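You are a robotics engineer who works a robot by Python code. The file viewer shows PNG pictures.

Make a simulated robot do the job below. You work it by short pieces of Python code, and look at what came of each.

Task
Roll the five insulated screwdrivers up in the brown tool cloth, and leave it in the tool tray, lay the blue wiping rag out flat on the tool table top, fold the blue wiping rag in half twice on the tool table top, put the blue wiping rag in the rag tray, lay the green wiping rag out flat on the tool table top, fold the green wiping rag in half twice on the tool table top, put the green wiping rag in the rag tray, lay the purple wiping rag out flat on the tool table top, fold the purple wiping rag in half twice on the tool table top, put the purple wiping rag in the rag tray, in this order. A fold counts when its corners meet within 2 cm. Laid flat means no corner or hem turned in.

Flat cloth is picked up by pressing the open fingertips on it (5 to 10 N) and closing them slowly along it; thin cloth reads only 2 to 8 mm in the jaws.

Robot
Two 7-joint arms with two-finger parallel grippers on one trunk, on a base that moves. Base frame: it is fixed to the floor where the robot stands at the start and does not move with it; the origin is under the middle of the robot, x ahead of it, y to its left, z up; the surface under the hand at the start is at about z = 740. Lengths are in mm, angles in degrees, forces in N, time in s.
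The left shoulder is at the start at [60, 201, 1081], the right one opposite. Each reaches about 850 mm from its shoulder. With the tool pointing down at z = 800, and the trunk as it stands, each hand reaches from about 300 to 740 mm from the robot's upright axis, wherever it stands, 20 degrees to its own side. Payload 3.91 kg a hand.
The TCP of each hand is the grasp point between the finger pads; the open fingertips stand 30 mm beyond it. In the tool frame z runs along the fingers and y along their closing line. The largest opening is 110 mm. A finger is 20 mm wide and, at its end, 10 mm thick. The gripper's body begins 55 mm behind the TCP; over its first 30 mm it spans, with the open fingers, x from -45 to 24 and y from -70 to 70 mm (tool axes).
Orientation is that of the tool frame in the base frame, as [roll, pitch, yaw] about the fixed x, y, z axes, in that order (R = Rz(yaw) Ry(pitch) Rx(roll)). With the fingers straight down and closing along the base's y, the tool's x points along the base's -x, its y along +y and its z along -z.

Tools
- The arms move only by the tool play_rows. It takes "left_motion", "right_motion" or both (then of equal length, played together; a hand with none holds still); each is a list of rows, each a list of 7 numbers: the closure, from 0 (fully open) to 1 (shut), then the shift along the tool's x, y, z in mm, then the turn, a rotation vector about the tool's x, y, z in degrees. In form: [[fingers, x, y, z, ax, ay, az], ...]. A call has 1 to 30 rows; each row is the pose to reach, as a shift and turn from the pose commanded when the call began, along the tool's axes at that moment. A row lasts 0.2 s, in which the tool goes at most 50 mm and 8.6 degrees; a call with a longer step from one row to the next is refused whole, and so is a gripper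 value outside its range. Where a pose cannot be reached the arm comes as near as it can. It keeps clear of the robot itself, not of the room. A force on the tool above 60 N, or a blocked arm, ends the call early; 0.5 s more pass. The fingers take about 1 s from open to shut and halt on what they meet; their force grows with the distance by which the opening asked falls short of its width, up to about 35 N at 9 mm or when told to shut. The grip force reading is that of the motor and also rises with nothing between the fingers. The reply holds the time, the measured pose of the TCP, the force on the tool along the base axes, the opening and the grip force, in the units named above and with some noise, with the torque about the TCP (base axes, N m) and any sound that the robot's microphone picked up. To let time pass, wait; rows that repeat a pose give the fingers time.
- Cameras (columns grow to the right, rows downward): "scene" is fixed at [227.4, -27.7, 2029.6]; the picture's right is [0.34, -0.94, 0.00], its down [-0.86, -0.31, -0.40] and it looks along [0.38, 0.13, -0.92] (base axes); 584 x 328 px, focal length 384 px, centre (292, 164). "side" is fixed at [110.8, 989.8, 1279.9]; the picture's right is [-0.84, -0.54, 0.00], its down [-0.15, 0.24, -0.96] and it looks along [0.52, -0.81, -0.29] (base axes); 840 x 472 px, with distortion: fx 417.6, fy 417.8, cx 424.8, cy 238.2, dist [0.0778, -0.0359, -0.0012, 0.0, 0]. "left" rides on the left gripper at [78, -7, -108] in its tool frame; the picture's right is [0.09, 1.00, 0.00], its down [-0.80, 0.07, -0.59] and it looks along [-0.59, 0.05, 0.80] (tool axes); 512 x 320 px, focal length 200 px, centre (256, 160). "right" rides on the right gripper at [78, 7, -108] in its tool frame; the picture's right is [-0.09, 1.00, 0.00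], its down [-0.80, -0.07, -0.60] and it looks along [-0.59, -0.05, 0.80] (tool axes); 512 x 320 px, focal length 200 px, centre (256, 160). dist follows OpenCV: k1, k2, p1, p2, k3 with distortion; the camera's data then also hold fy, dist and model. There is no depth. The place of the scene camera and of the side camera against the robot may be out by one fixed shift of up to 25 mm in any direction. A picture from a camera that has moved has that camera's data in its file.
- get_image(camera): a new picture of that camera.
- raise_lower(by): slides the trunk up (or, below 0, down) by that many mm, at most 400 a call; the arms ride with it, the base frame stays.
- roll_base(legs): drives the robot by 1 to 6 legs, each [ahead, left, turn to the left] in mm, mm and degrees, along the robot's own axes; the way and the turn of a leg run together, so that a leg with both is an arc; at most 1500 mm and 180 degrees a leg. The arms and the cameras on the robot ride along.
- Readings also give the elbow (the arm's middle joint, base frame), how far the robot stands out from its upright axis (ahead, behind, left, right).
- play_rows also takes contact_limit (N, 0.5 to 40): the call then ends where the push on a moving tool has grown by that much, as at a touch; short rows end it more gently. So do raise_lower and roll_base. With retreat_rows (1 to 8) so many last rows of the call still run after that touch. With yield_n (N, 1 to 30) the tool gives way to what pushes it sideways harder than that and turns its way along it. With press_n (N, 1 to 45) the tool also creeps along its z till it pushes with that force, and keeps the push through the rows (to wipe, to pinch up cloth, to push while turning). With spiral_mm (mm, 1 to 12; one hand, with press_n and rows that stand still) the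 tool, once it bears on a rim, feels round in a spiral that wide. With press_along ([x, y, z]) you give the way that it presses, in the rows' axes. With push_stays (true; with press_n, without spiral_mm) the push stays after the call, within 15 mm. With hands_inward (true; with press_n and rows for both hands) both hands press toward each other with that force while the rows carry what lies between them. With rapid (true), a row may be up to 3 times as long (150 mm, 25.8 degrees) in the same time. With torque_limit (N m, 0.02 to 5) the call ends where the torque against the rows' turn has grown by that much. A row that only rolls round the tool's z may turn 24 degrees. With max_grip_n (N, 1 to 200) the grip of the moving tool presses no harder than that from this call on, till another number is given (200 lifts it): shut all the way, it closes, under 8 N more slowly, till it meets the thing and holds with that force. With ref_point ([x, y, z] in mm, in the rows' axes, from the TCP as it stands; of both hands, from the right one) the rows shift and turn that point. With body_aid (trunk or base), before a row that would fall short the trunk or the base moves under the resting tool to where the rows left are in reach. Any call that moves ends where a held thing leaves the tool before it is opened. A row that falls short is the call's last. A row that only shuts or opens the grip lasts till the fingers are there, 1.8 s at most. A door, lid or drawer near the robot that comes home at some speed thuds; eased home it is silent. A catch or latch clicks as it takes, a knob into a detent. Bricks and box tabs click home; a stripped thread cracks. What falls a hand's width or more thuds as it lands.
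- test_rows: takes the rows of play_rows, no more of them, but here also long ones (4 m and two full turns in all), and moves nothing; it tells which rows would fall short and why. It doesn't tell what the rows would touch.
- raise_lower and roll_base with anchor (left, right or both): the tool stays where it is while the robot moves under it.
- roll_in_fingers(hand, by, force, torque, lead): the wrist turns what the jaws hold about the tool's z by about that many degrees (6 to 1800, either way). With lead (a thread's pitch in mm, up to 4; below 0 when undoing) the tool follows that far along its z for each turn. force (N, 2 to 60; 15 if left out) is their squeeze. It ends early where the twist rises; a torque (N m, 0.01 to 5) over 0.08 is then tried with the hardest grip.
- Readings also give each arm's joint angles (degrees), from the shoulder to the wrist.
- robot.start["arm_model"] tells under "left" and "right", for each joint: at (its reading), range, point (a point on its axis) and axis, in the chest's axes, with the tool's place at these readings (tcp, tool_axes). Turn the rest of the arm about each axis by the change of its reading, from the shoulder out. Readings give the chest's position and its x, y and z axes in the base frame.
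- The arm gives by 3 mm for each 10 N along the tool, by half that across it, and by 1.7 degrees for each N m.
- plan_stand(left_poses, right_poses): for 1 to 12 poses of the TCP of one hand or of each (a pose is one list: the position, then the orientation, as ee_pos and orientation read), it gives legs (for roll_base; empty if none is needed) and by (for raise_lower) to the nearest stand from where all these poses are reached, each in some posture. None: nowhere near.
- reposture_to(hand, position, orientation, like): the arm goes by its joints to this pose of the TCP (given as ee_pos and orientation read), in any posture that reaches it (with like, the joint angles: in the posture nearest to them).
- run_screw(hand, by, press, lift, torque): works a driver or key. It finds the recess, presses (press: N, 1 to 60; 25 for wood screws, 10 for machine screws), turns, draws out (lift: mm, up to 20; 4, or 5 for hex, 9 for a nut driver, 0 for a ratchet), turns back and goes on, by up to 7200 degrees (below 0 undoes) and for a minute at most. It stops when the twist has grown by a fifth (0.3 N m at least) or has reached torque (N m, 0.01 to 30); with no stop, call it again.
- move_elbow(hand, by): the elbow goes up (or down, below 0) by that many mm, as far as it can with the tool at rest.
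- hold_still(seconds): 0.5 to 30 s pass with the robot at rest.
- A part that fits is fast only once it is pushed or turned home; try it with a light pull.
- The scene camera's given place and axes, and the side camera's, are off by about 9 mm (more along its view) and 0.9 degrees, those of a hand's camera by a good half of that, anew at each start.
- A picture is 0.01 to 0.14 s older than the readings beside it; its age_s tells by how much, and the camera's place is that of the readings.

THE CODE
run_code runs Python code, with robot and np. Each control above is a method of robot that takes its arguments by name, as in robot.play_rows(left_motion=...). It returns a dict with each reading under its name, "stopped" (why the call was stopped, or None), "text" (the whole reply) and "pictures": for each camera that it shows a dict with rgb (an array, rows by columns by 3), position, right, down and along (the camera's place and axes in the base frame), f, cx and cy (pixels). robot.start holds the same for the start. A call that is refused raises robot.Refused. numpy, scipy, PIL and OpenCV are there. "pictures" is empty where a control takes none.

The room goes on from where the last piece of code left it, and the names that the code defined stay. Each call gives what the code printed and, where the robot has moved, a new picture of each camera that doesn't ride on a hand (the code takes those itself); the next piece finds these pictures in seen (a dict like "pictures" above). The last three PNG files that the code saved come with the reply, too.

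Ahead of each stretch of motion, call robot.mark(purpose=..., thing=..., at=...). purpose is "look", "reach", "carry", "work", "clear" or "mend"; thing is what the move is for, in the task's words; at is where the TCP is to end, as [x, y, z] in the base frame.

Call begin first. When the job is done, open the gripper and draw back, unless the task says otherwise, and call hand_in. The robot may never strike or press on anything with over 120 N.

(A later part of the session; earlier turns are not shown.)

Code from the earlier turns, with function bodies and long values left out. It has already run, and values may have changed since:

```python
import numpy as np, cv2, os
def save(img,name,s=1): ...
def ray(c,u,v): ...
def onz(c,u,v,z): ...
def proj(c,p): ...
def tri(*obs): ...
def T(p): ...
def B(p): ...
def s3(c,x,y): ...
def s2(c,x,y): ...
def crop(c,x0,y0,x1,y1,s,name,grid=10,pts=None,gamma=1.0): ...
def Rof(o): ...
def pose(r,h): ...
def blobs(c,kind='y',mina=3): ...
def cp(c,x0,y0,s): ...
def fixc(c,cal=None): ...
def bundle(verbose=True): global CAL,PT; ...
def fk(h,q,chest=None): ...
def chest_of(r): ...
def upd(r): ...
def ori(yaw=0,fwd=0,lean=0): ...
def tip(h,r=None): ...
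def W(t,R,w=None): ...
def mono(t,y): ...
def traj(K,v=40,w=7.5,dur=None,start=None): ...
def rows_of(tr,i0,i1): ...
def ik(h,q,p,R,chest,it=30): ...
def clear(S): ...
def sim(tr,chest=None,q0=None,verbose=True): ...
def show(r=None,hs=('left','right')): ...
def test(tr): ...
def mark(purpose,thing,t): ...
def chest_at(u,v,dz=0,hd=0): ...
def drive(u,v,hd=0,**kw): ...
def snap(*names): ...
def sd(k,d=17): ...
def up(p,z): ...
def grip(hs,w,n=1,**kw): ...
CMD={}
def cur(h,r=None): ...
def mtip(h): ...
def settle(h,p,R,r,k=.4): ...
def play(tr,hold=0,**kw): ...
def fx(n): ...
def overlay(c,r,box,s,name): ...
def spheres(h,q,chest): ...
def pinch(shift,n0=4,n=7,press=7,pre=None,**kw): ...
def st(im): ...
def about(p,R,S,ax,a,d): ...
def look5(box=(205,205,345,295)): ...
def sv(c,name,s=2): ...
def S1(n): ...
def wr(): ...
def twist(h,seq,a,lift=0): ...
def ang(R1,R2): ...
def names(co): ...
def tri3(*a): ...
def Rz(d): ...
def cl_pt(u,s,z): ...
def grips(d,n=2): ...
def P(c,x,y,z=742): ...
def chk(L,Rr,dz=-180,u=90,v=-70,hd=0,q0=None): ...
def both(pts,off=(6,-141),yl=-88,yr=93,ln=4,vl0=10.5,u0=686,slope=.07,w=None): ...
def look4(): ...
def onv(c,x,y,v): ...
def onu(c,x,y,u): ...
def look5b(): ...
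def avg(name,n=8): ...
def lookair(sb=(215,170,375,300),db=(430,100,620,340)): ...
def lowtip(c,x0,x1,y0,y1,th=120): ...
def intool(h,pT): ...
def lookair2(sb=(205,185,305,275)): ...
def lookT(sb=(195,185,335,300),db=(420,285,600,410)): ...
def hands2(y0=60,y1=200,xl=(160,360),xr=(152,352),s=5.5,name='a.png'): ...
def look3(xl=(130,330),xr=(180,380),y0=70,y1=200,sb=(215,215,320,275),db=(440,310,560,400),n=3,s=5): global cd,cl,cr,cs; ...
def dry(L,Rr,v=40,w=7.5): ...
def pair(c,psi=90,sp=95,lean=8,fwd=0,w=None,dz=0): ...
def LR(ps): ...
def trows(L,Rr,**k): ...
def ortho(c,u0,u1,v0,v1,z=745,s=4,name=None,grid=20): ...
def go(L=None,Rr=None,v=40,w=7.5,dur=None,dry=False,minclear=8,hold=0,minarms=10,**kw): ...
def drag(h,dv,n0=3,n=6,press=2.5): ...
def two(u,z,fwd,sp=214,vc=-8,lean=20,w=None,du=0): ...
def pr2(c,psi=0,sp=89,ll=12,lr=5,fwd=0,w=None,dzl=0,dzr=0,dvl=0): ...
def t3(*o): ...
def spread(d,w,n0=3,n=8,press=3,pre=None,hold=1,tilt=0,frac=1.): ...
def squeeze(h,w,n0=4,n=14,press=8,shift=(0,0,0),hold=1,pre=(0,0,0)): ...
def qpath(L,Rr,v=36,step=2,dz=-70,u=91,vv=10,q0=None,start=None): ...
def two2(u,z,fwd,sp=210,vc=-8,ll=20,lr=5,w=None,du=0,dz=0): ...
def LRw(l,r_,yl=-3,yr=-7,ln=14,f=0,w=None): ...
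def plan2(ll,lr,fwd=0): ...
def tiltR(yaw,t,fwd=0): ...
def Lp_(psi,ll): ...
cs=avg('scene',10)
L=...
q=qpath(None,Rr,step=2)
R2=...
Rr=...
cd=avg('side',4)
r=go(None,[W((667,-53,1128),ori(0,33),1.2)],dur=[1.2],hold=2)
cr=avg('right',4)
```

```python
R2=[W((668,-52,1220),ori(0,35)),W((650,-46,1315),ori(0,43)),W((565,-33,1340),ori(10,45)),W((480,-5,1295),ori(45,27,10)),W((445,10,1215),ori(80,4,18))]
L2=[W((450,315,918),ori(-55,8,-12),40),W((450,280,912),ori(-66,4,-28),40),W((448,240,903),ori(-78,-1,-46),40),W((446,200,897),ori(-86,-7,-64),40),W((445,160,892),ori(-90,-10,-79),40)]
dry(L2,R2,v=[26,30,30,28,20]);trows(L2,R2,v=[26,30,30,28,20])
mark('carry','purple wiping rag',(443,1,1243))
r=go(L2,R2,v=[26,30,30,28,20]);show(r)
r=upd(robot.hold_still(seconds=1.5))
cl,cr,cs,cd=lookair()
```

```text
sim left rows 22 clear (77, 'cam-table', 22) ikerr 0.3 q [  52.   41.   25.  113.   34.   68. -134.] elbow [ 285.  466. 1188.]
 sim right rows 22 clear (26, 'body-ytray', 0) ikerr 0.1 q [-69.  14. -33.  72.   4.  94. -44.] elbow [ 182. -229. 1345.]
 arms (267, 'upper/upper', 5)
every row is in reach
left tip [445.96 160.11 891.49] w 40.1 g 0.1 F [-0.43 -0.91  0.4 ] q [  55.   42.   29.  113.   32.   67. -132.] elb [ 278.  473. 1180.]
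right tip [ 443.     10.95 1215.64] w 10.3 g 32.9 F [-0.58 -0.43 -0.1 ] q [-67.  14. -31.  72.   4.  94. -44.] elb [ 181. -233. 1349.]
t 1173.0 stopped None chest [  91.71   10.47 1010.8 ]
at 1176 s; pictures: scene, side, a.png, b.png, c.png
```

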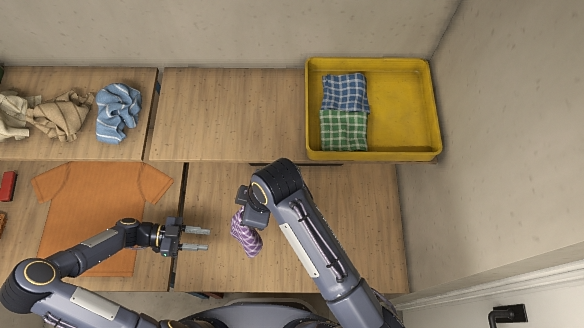

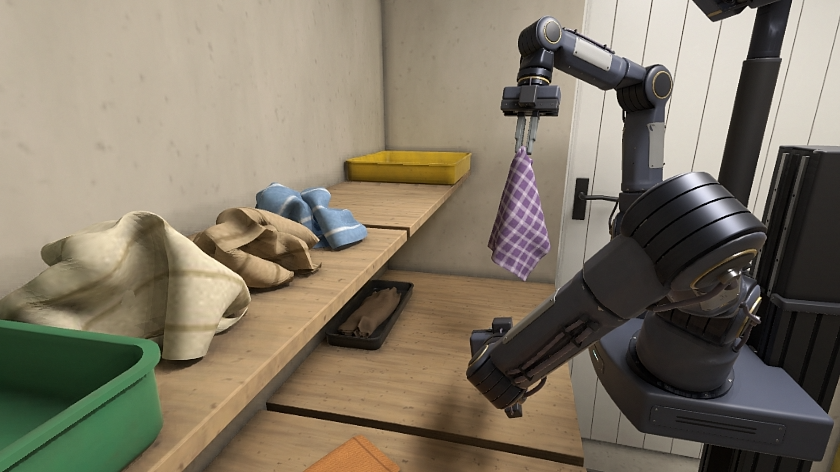

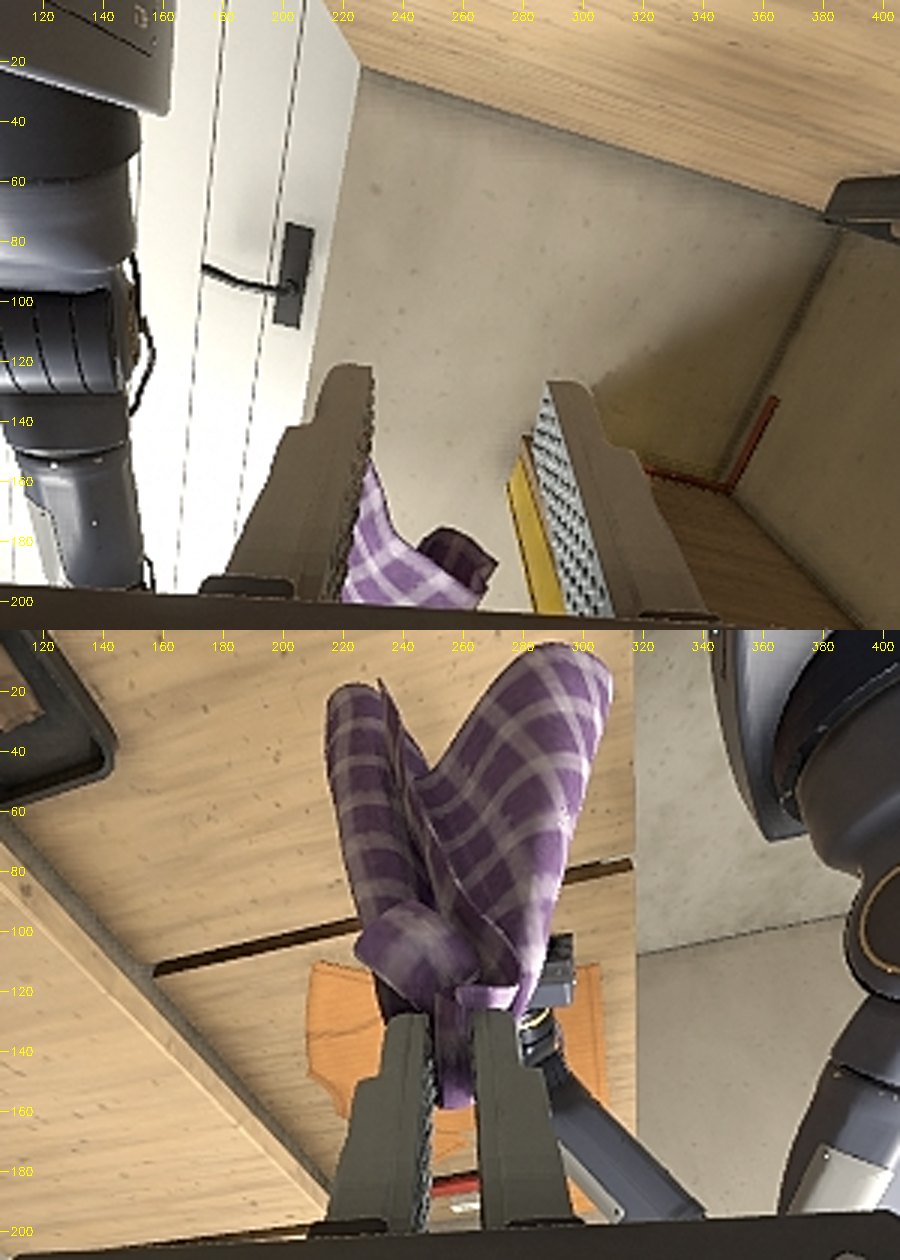

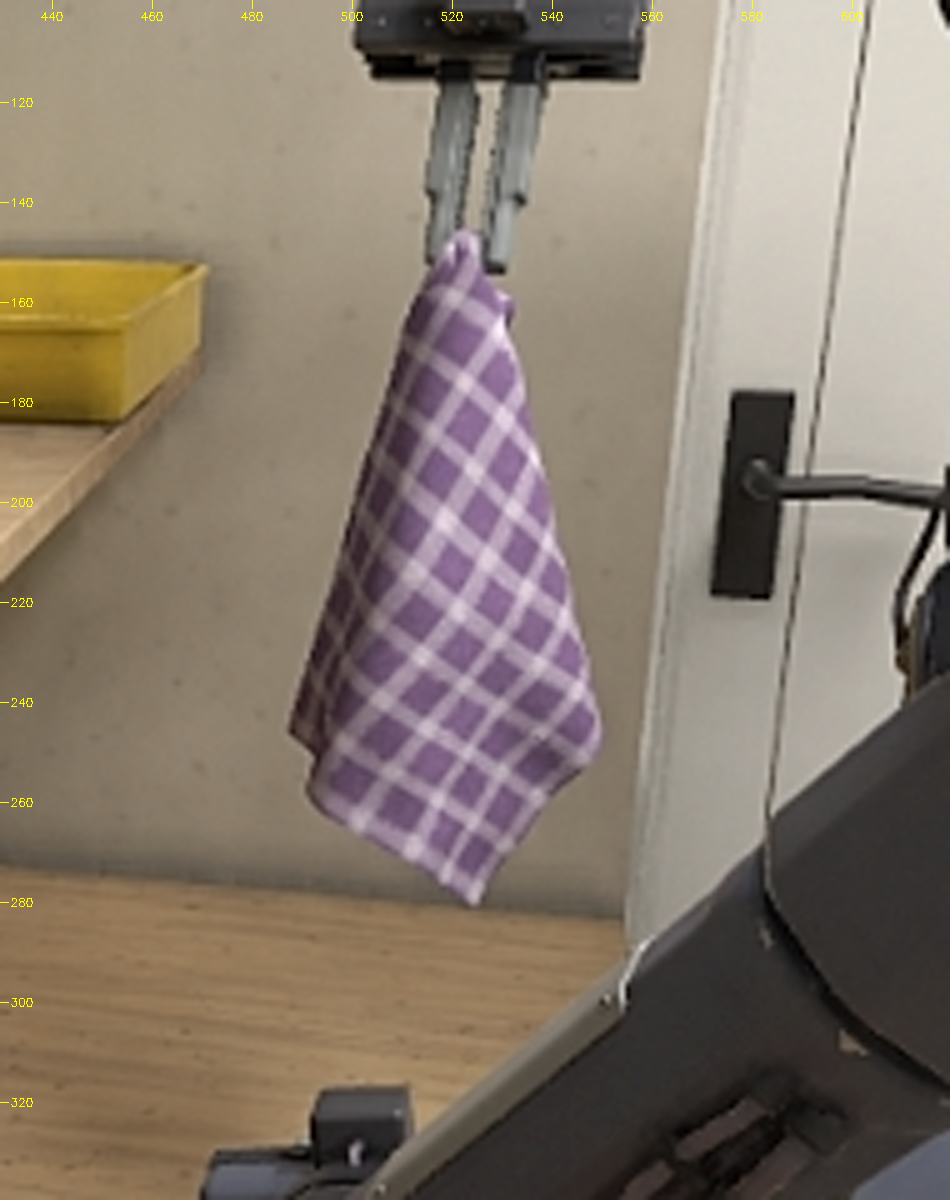

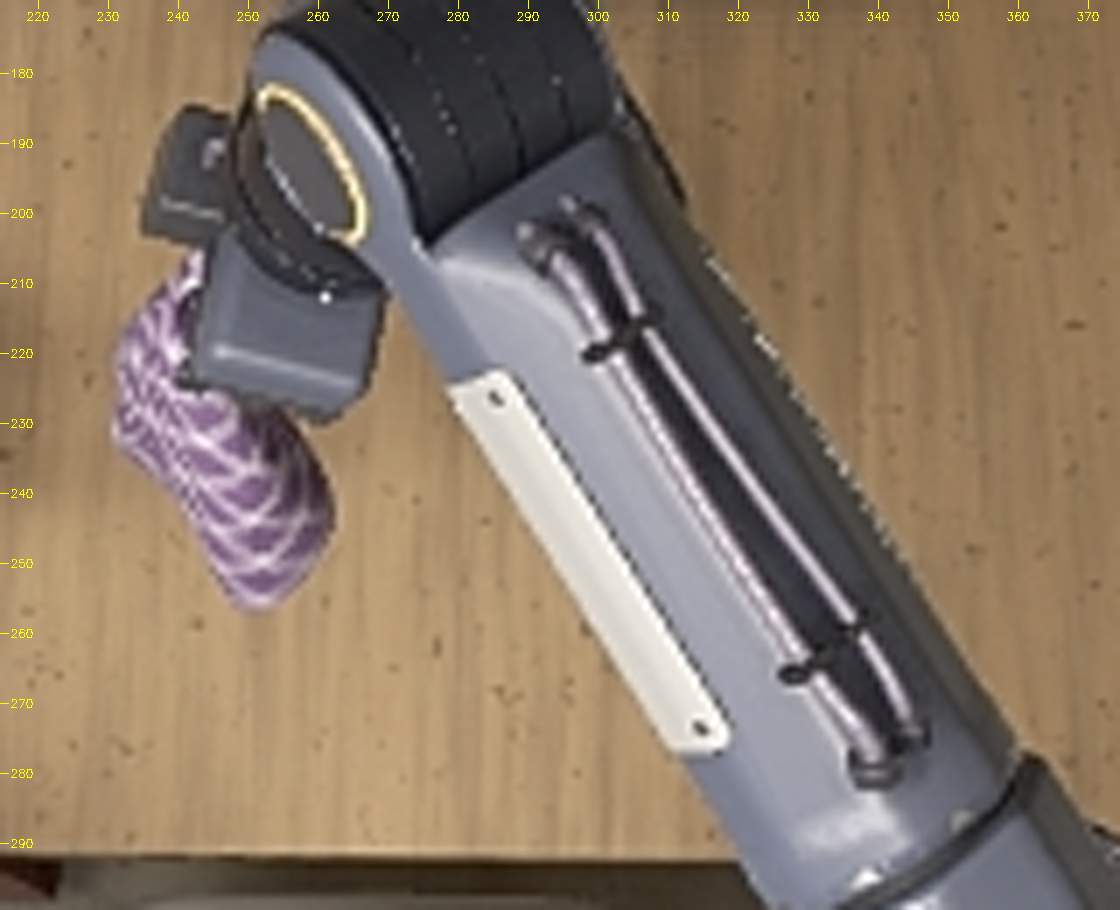

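```python
cl,cr,cs,cd=[avg(k,4) for k in('left','right','scene','side')]
crop(cl,205,130,290,205,12,'a.png',grid=5,gamma=.8);crop(cd,480,230,560,290,13,'b.png',grid=5,gamma=.85);crop(cr,205,0,320,125,8,'c.png',grid=5,gamma=.7)
c1=t3((cl,229,152),(cd,524.5,281));print(c1)
def pj(c,p):
    d=B(np.array(p,float))-np.array(c['position']);z=d@np.array(c['along']);return (round(c['cx']+c['f']*(d@np.array(c['right']))/z,1),round(c['cy']+c['f']*(d@np.array(c['down']))/z,1))
print(pj(cr,c1[0]),pj(cs,c1[0]))
print(t3((cl,238,176),(cd,513,271)),t3((cl,247,185),(cd,501,265.5)))
```

```text
(array([423.7,  61.7, 951.6]), [3.0, 3.0])
(np.float64(271.7), np.float64(41.0)) (np.float64(237.9), np.float64(243.1))
(array([445.2,  73.9, 976.2]), [0.3, 0.3]) (array([465.1,  73.5, 986.6]), [5.7, 5.7])
at 1176 s; pictures: a.png, b.png, c.png
```

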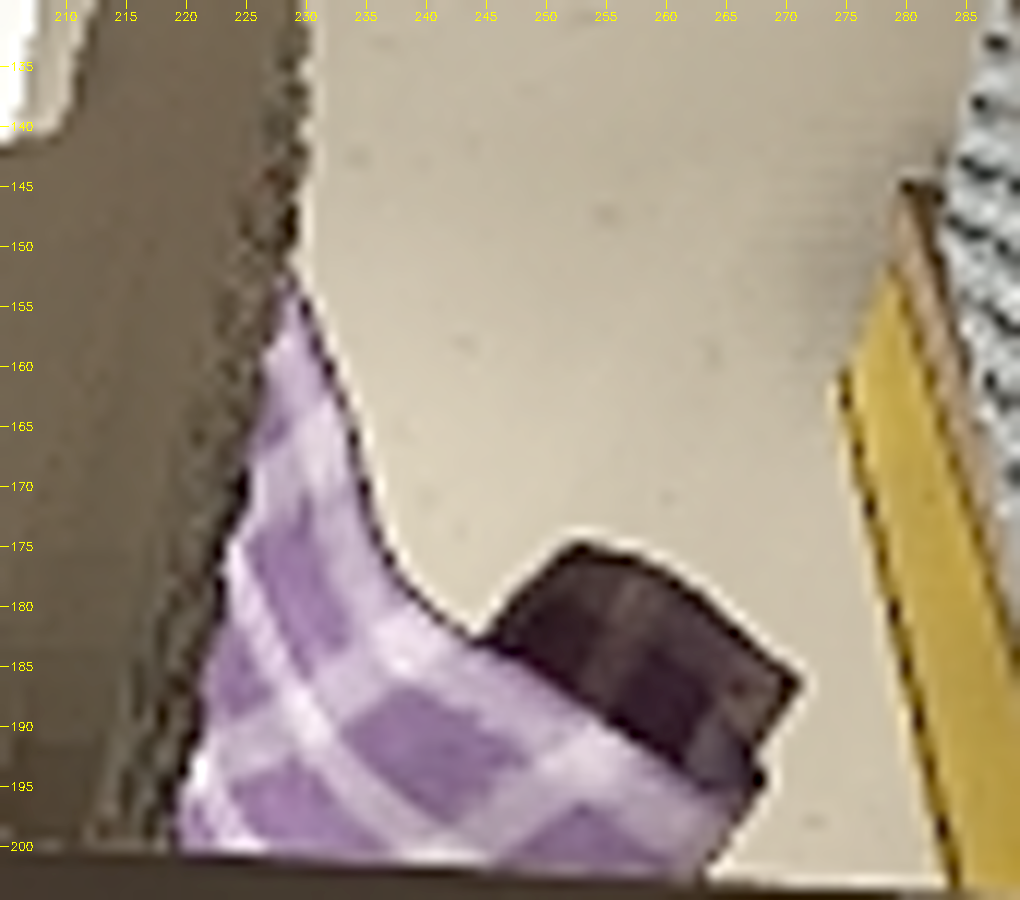

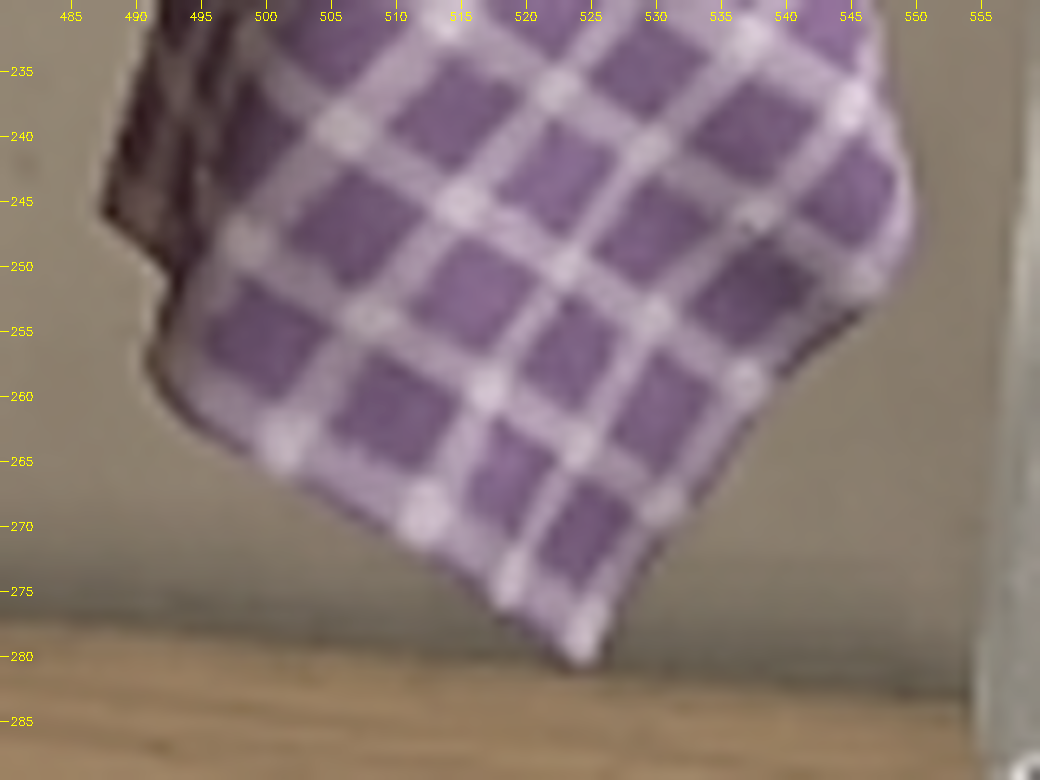

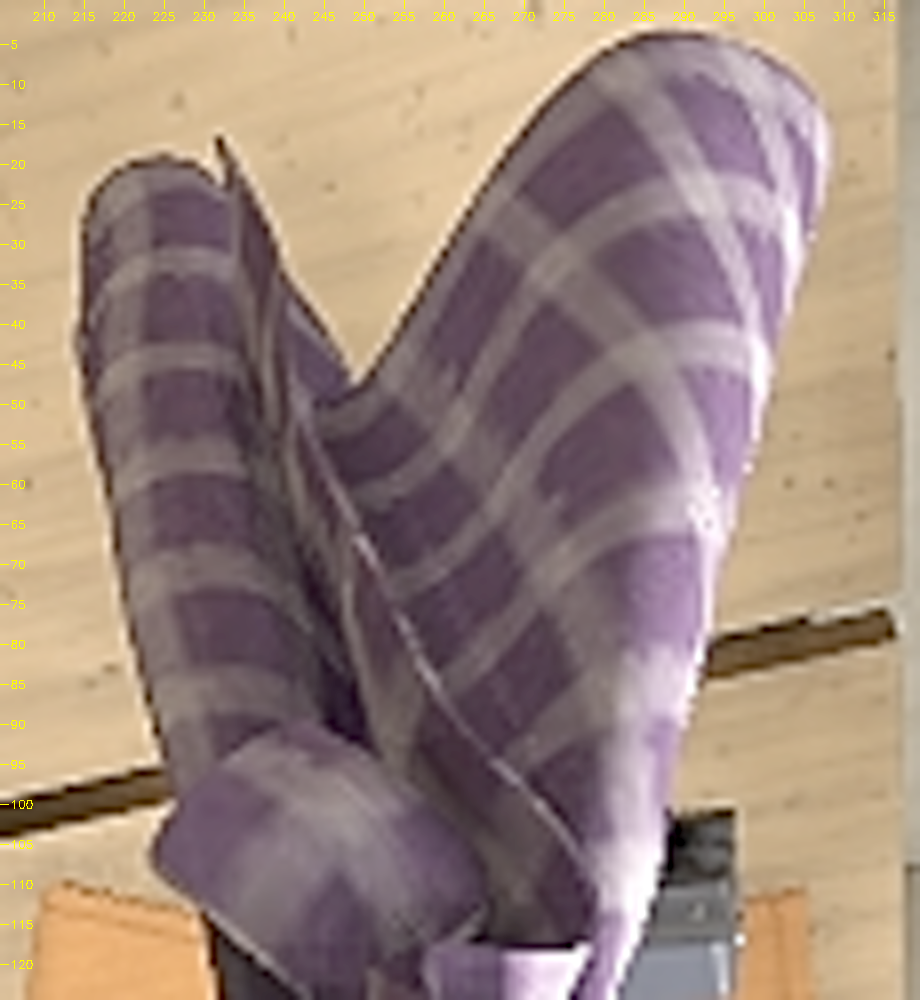

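```python
R0_=CMD['right'][1]
Rg=Rz(-6)@ori(-90,-5,-105);print(Rg.round(2))
Cn=np.array([431,20,950.]);tg=Cn+24*Rg[:,2]-11*Rg[:,0]
L=[W((442,115,915),Rz(-3)@ori(-90,-8,-94),38),W(tg-62*Rg[:,2],Rg,36)]
Rr=[W((461,5,1215),Rz(22)@R0_),W((478,0,1215),Rz(45)@R0_)]
dry(L,Rr,v=18,w=5)
mark('reach','purple wiping rag',tg-30*Rg[:,2])
r=go(L,Rr,v=18,w=5);show(r)
r=upd(robot.hold_still(seconds=1.2))
cl,cr,cs,cd=snap('left','right','scene','side')
crop(cl,190,90,330,210,8,'a.png',grid=5,gamma=.8);crop(cd,465,215,565,300,11,'b.png',grid=5,gamma=.85);crop(cs,215,190,305,270,11,'c.png',grid=5,gamma=.85);
```

```text
[[-0.11  0.99 -0.08]
 [-0.25 -0.1  -0.96]
 [-0.96 -0.09  0.26]]
 sim left rows 10 clear (61, 'cam-table', 5) ikerr 0.3 q [  52.   60.   39.  118.   45.   65. -144.] elbow [ 327.  488. 1091.]
 sim right rows 10 clear (142, 'cam-ytray', 10) ikerr 0.3 q [-49.  27. -25.  54.  12. 111. -94.] elbow [ 252. -184. 1333.]
 arms (271, 'upper/upper', 10)
left tip [433.83  58.82 951.11] w 40.1 g 0.0 F [-0.24  0.51  0.1 ] q [  53.   60.   40.  118.   44.   64. -144.] elb [ 327.  490. 1084.]
right tip [ 476.8    -0.19 1215.22] w 9.7 g 32.4 F [-0.02  0.54 -0.2 ] q [-50.  27. -26.  55.  12. 111. -94.] elb [ 249. -184. 1336.]
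t 1179.0 stopped None chest [  91.77   10.34 1011.1 ]
at 1182 s; pictures: scene, side, a.png, b.png, c.png
```

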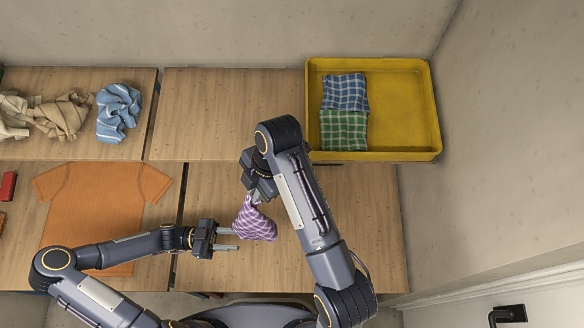

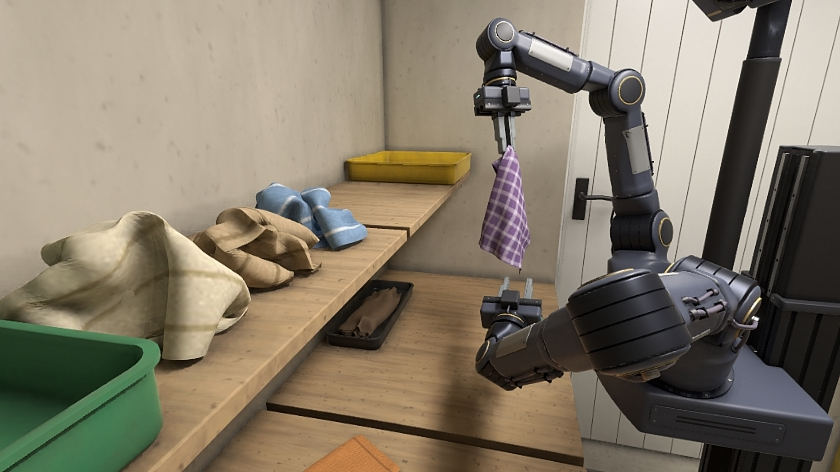

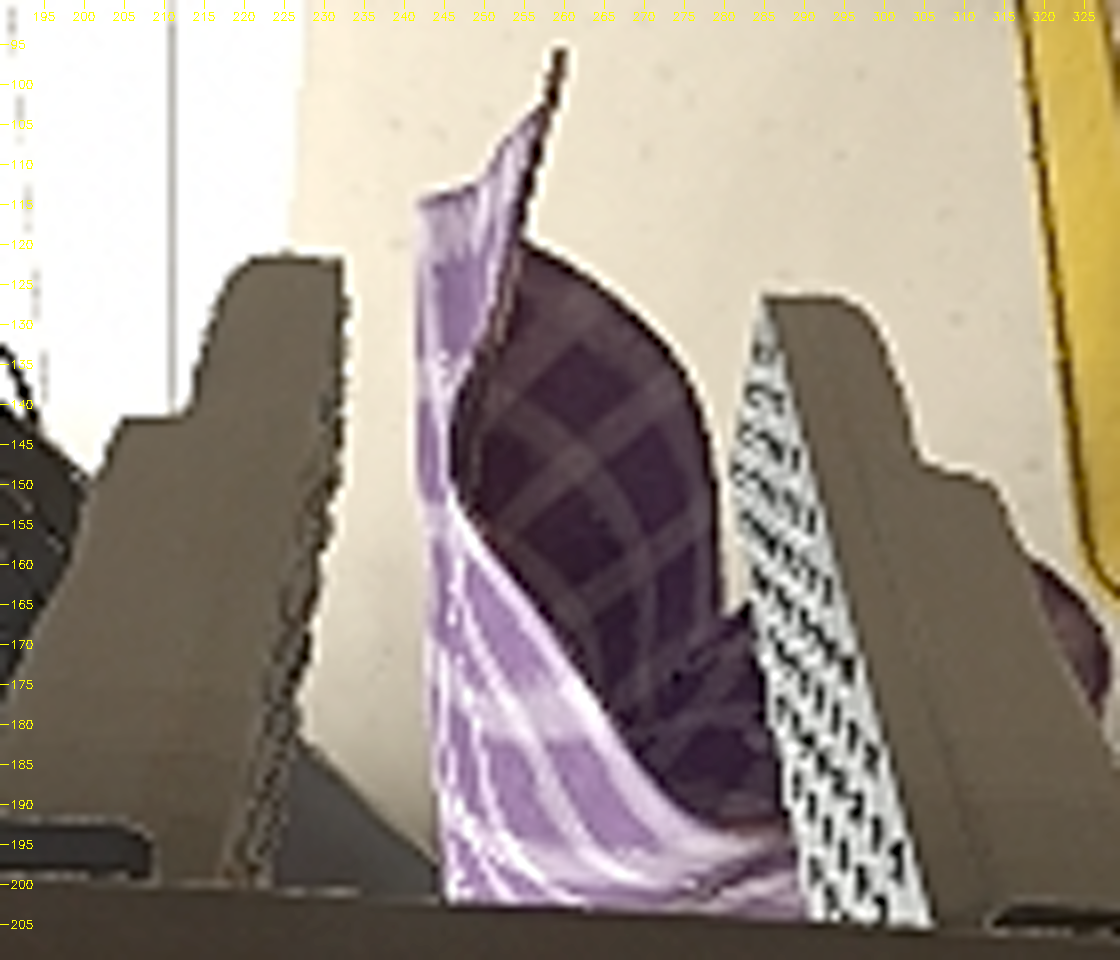

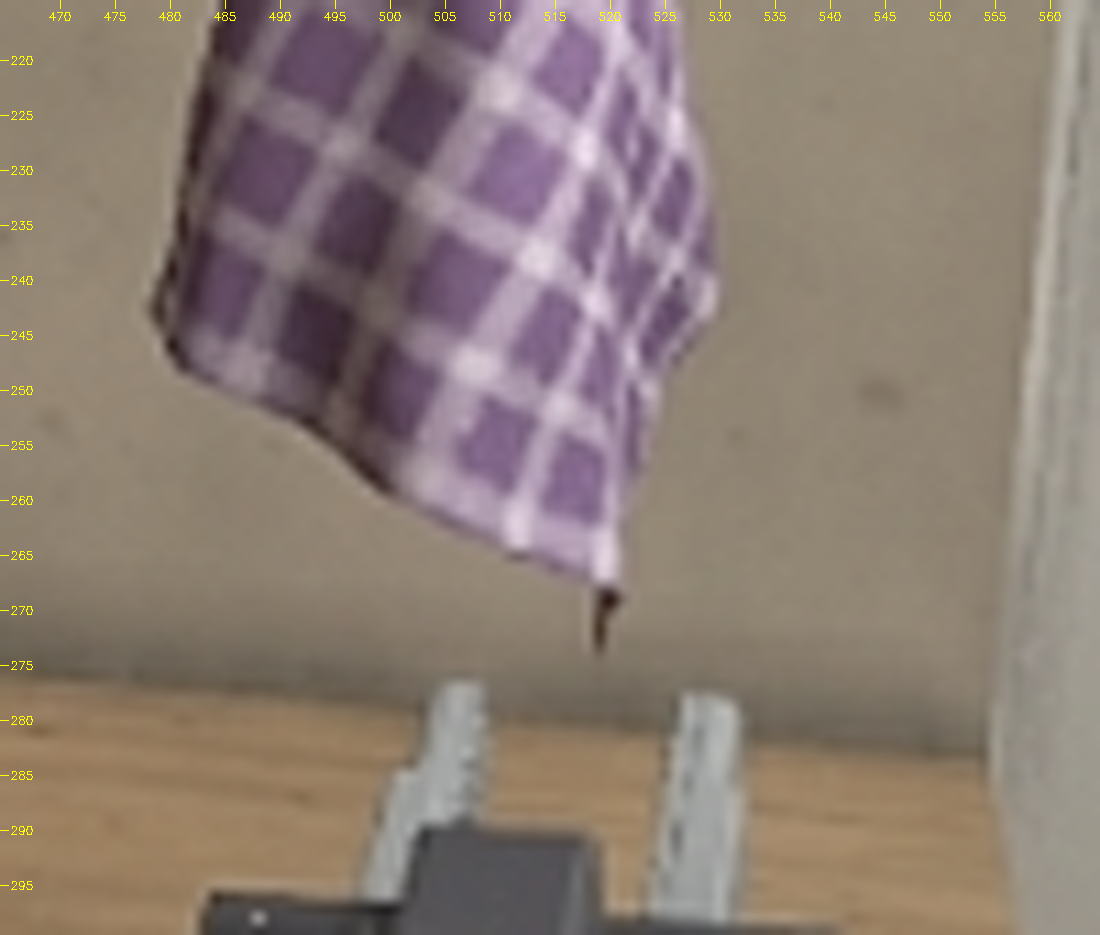

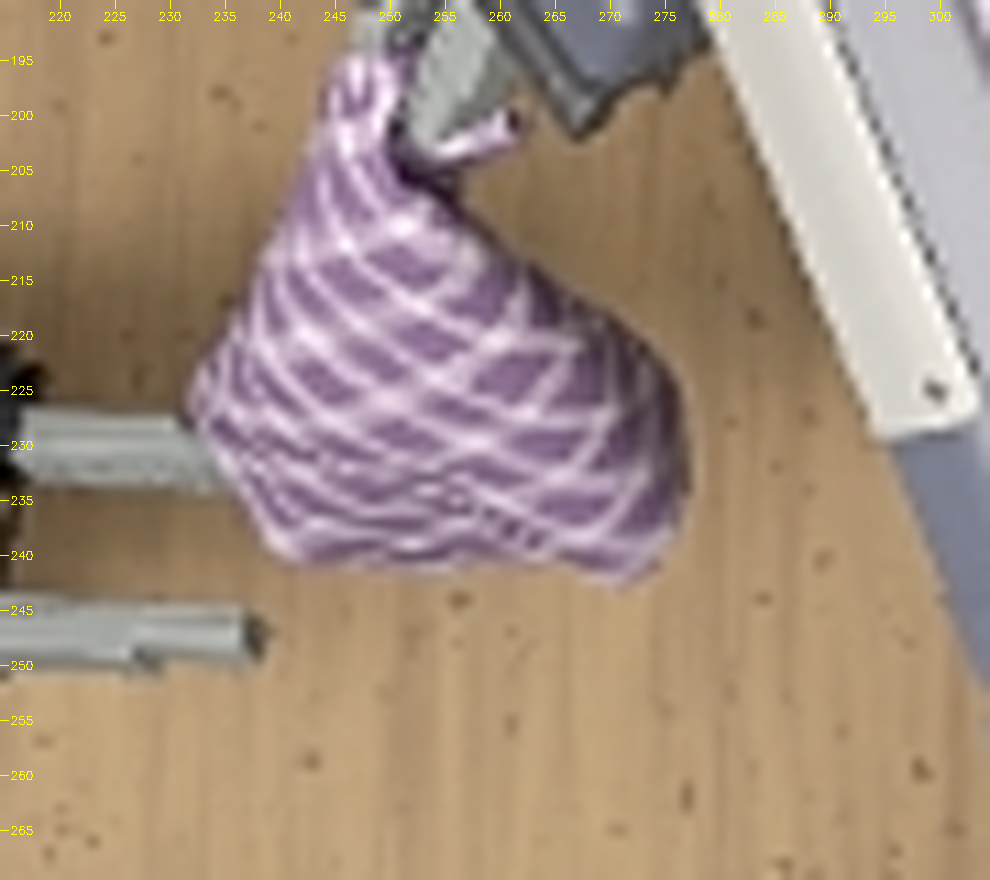

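```python
c1=t3((cl,259.5,95.5),(cd,519,274.2));print(c1,t3((cl,246,140),(cd,519.5,267.5)))
tg=c1[0]+23*Rg[:,2]-11*Rg[:,0]+[-2,0,0];print(tg)
assert np.linalg.norm(tg-(Cn+24*Rg[:,2]-11*Rg[:,0]))<35
r=go([W(tg,Rg,34)],None,v=16)
cl=snap('left')[0] if isinstance(snap('left'),(list,tuple)) else S1('left')
crop(cl,190,80,330,200,8,'c.png',grid=5,gamma=.8)
r=grips({'left':0.7},n=3);show(r)
cl,cr,cs,cd=snap('left','right','scene','side')
crop(cl,190,80,330,200,8,'a.png',grid=5,gamma=.8);crop(cd,465,215,565,300,11,'b.png',grid=5,gamma=.85);
```

```text
(array([431.8,  12.5, 947.1]), [0.8, 0.8]) (array([430.1,  42.2, 973.7]), [2.7, 2.7])
[429.21  -6.91 963.61]
left tip [430.68  -7.39 963.45] w 1.9 g 35.0 F [-0.42 -0.28 -0.3 ] q [  46.   65.   44.  122.   52.   53. -149.] elb [ 362.  466. 1070.]
right tip [ 476.84   -0.21 1215.44] w 9.7 g 32.1 F [ 0.43 -0.58  1.  ] q [-50.  27. -26.  55.  12. 111. -94.] elb [ 249. -184. 1336.]
t 1185.2 stopped None chest [  89.95    9.4  1011.5 ]
at 1185 s; pictures: scene, side, c.png, a.png, b.png
```

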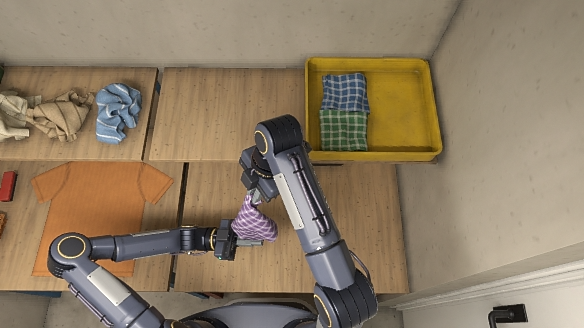

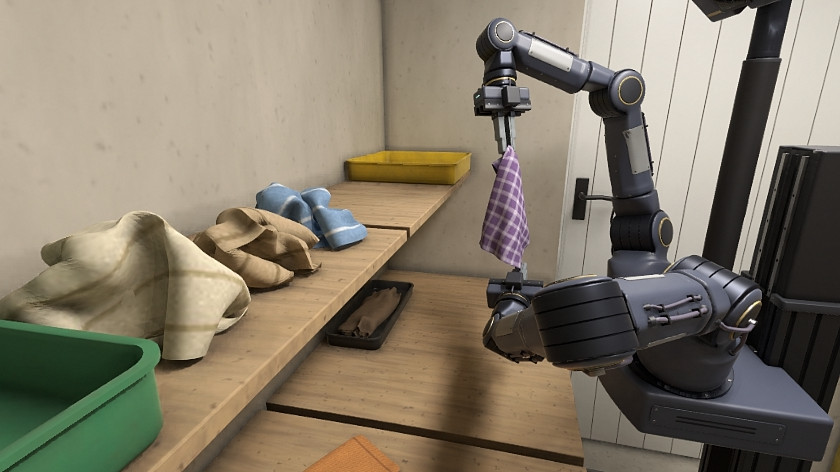

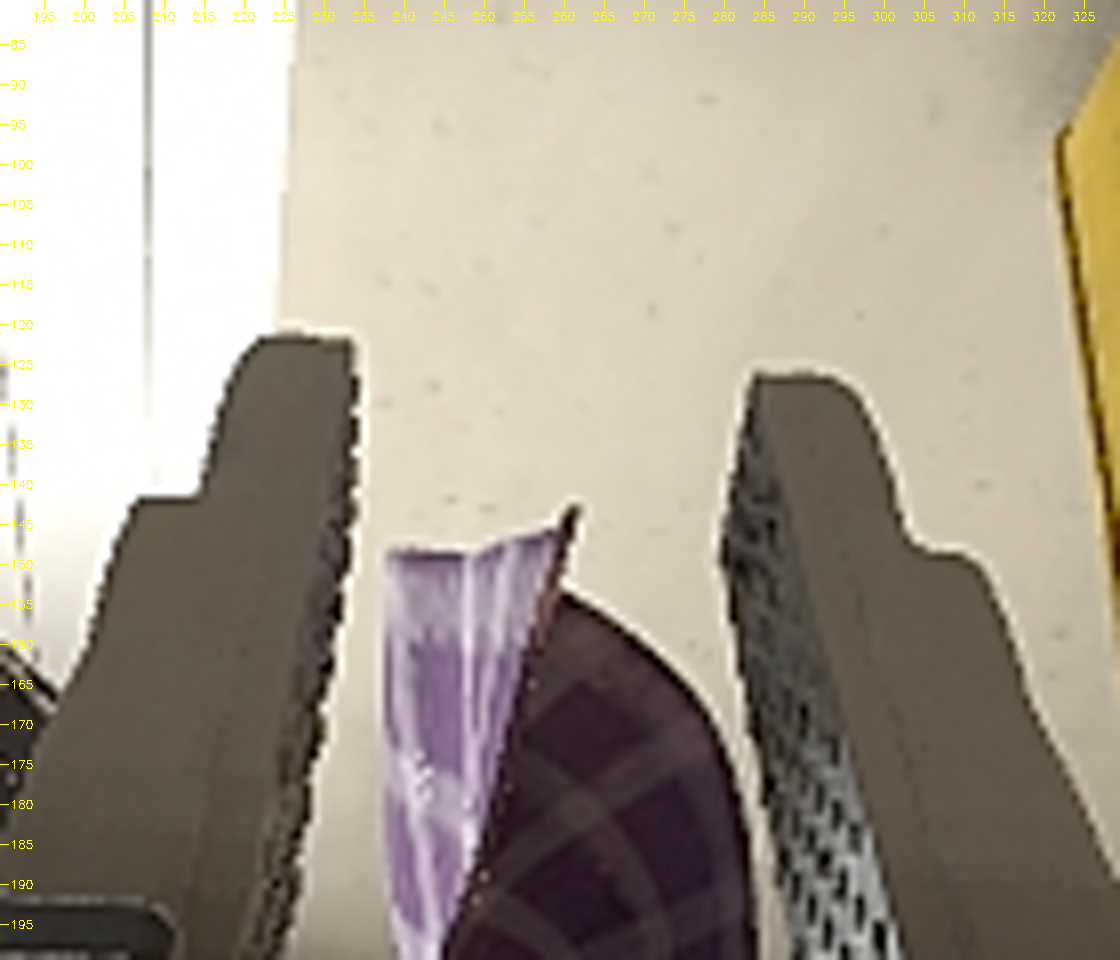

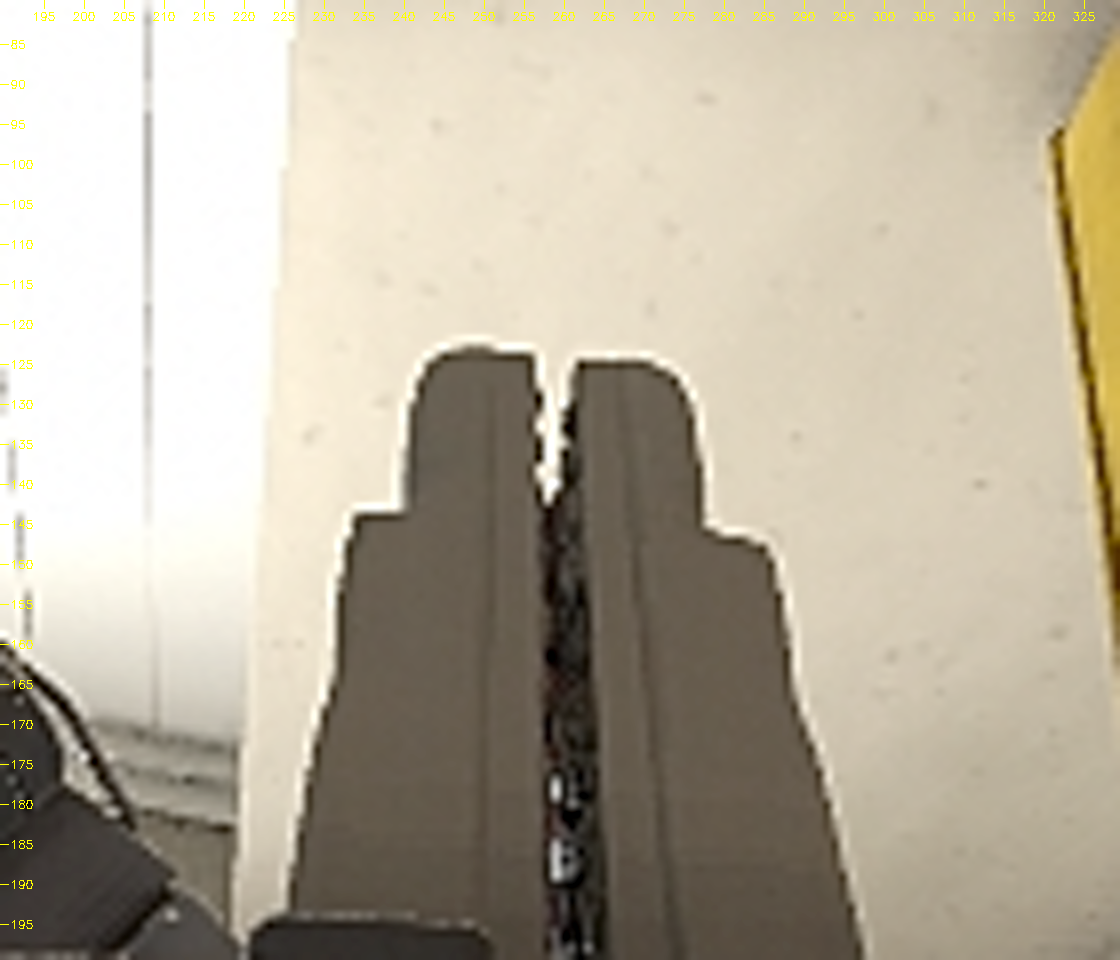

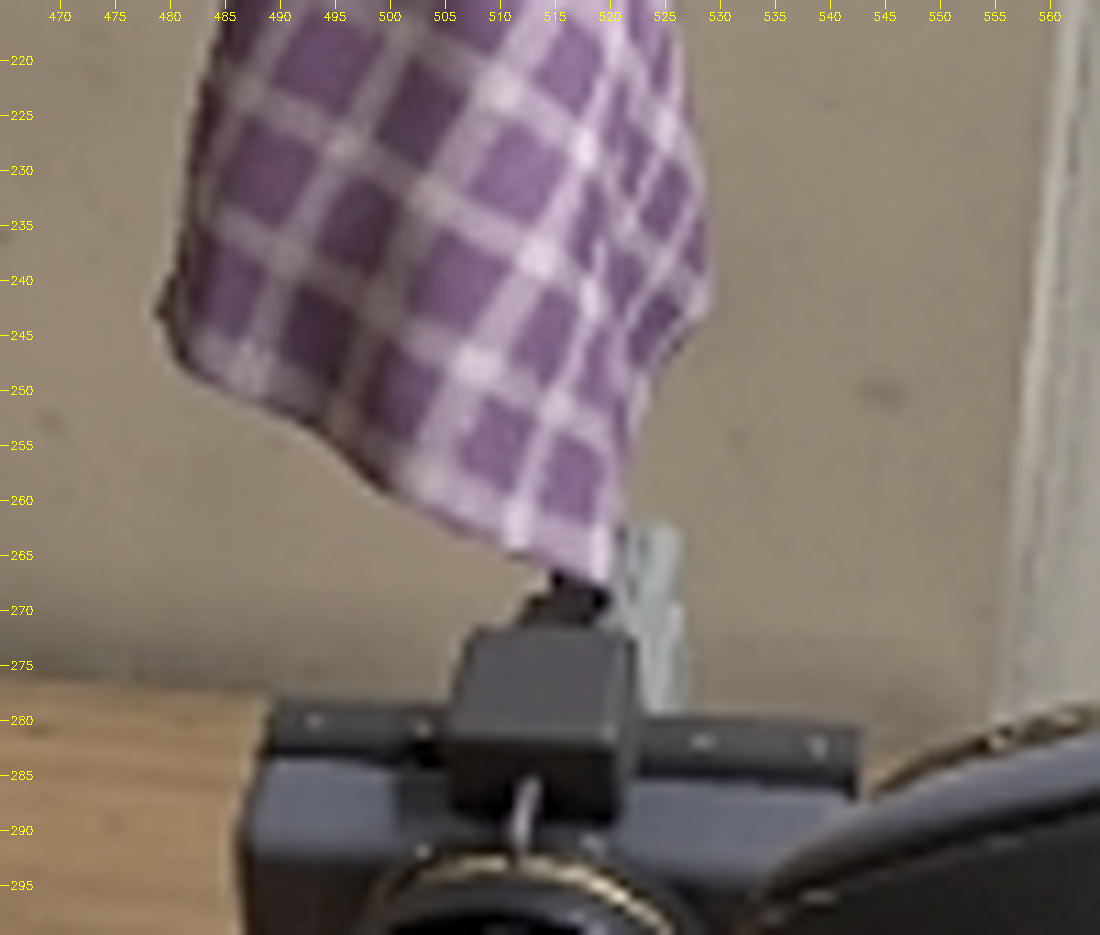

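```python
L=[W((434,40,1015),ori(-93,-4,-82)),W((440,85,1092),ori(-88,0,-52)),W((445,70,1150),ori(-80,2,-28)),W((447,45,1172),ori(-70,4,-15)),W((445,35,1175),ori(-55,5,-10))]
Rr=[W((464,-62,1178),Rz(18)@ori(86,2,30),1.2),W((448,-105,1095),ori(90,0,48),1.2),W((445,-105,1030),ori(90,0,64),1.2),W((445,-120,985),ori(90,0,76),44),W((445,-126,965),ori(90,0,80),44)]
qpath(L,Rr,v=30,step=3);dry(L,Rr,v=30);trows(L,Rr,v=30)
```

```text
l 0 [429.  -7. 964.] e0 [  46   65   44  122   52   53 -150] (85, 'cam-table')
l 3 [ 433.   29. 1002.] e0 [  50   38   49  126   53   52 -137] (117, 'body-shelf')
l 6 [ 437.   70. 1057.] e0 [  51    8   51  119   44   64 -112] (89, 'body-shelf')
l 9 [ 442.   84. 1114.] e0 [ 46  -3  56 105  27  74 -83] (113, 'body-shelf')
l 12 [ 446.   61. 1160.] e0 [ 28  10  69  89  -8  84 -36] (158, 'body-shelf')
l 15 [ 446.   37. 1175.] e0 [  3  18  62  80 -25  95  -3] (178, 'body-shelf')
l 16 [ 445.   35. 1175.] e0 [  1  19  61  80 -26  96   1] (180, 'body-shelf')
r 0 [ 478.   -0. 1215.] e0 [-50  27 -26  54  13 111 -95] (142, 'cam-ytray')
r 3 [ 467.  -49. 1188.] e0 [-48  15 -30  73  16 100 -87] (119, 'cam-ytray')
r 6 [ 453.  -92. 1135.] e0 [-43   3 -35  94  22  85 -90] (80, 'body-ytray')
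r 9 [ 446. -105. 1072.] e0 [ -36    2  -42  110   36   76 -108] (79, 'body-ytray')
r 12 [ 445. -109. 1012.] e0 [ -21   17  -46  118   55   85 -140] (88, 'body-shelf')
r 15 [ 445. -125.  969.] e0 [  -7   32  -43  118   61   96 -158] (72, 'wrist-wallR')
r 16 [ 445. -126.  965.] e0 [  -6   33  -43  117   61   97 -159] (71, 'wrist-wallR')
 sim left rows 16 clear (85, 'cam-table', 0) ikerr 0.2 q [  0.  19.  60.  79. -26.  97.   1.] elbow [ 257.  321. 1311.]
 sim right rows 16 clear (71, 'wrist-wallR', 16) ikerr 0.1 q [  -6.   33.  -43.  118.   61.   97. -159.] elbow [ 334. -269. 1284.]
 arms (197, 'body/upper', 16)
every row is in reach
at 1185 s; pictures: scene, side
```

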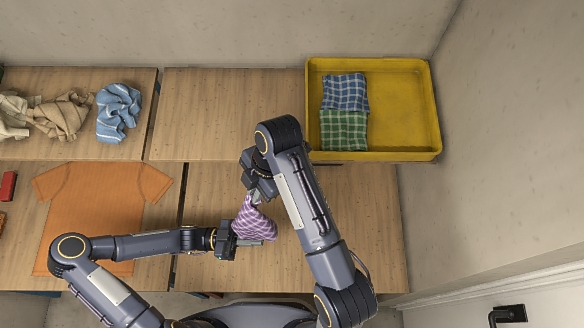

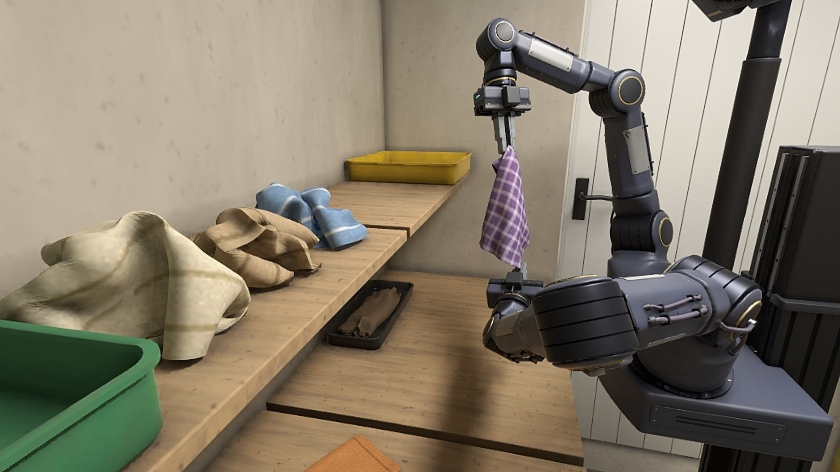

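```python
Rr[3]=W((445,-120,985),ori(90,4,76),44);Rr[4]=W((445,-126,965),ori(90,6,80),44)
mark('work','purple wiping rag',(442,40,1205))
r=go(L,Rr,v=30);show(r)
r=upd(robot.hold_still(seconds=2))
cl,cr,cs,cd=lookair()
```

```text
left tip [ 445.38   34.97 1172.95] w 1.9 g 34.9 F [-0.5   0.39 -0.3 ] q [ -0.  18.  58.  80. -25.  96.   0.] elb [ 257.  320. 1314.]
right tip [ 445.75 -126.27  965.72] w 43.5 g 0.1 F [-0.09  0.03 -0.2 ] q [  -5.   32.  -42.  118.   61.   96. -165.] elb [ 334. -275. 1283.]
t 1189.4 stopped None chest [  90.57   10.24 1013.8 ]
at 1194 s; pictures: scene, side, a.png, b.png, c.png
```

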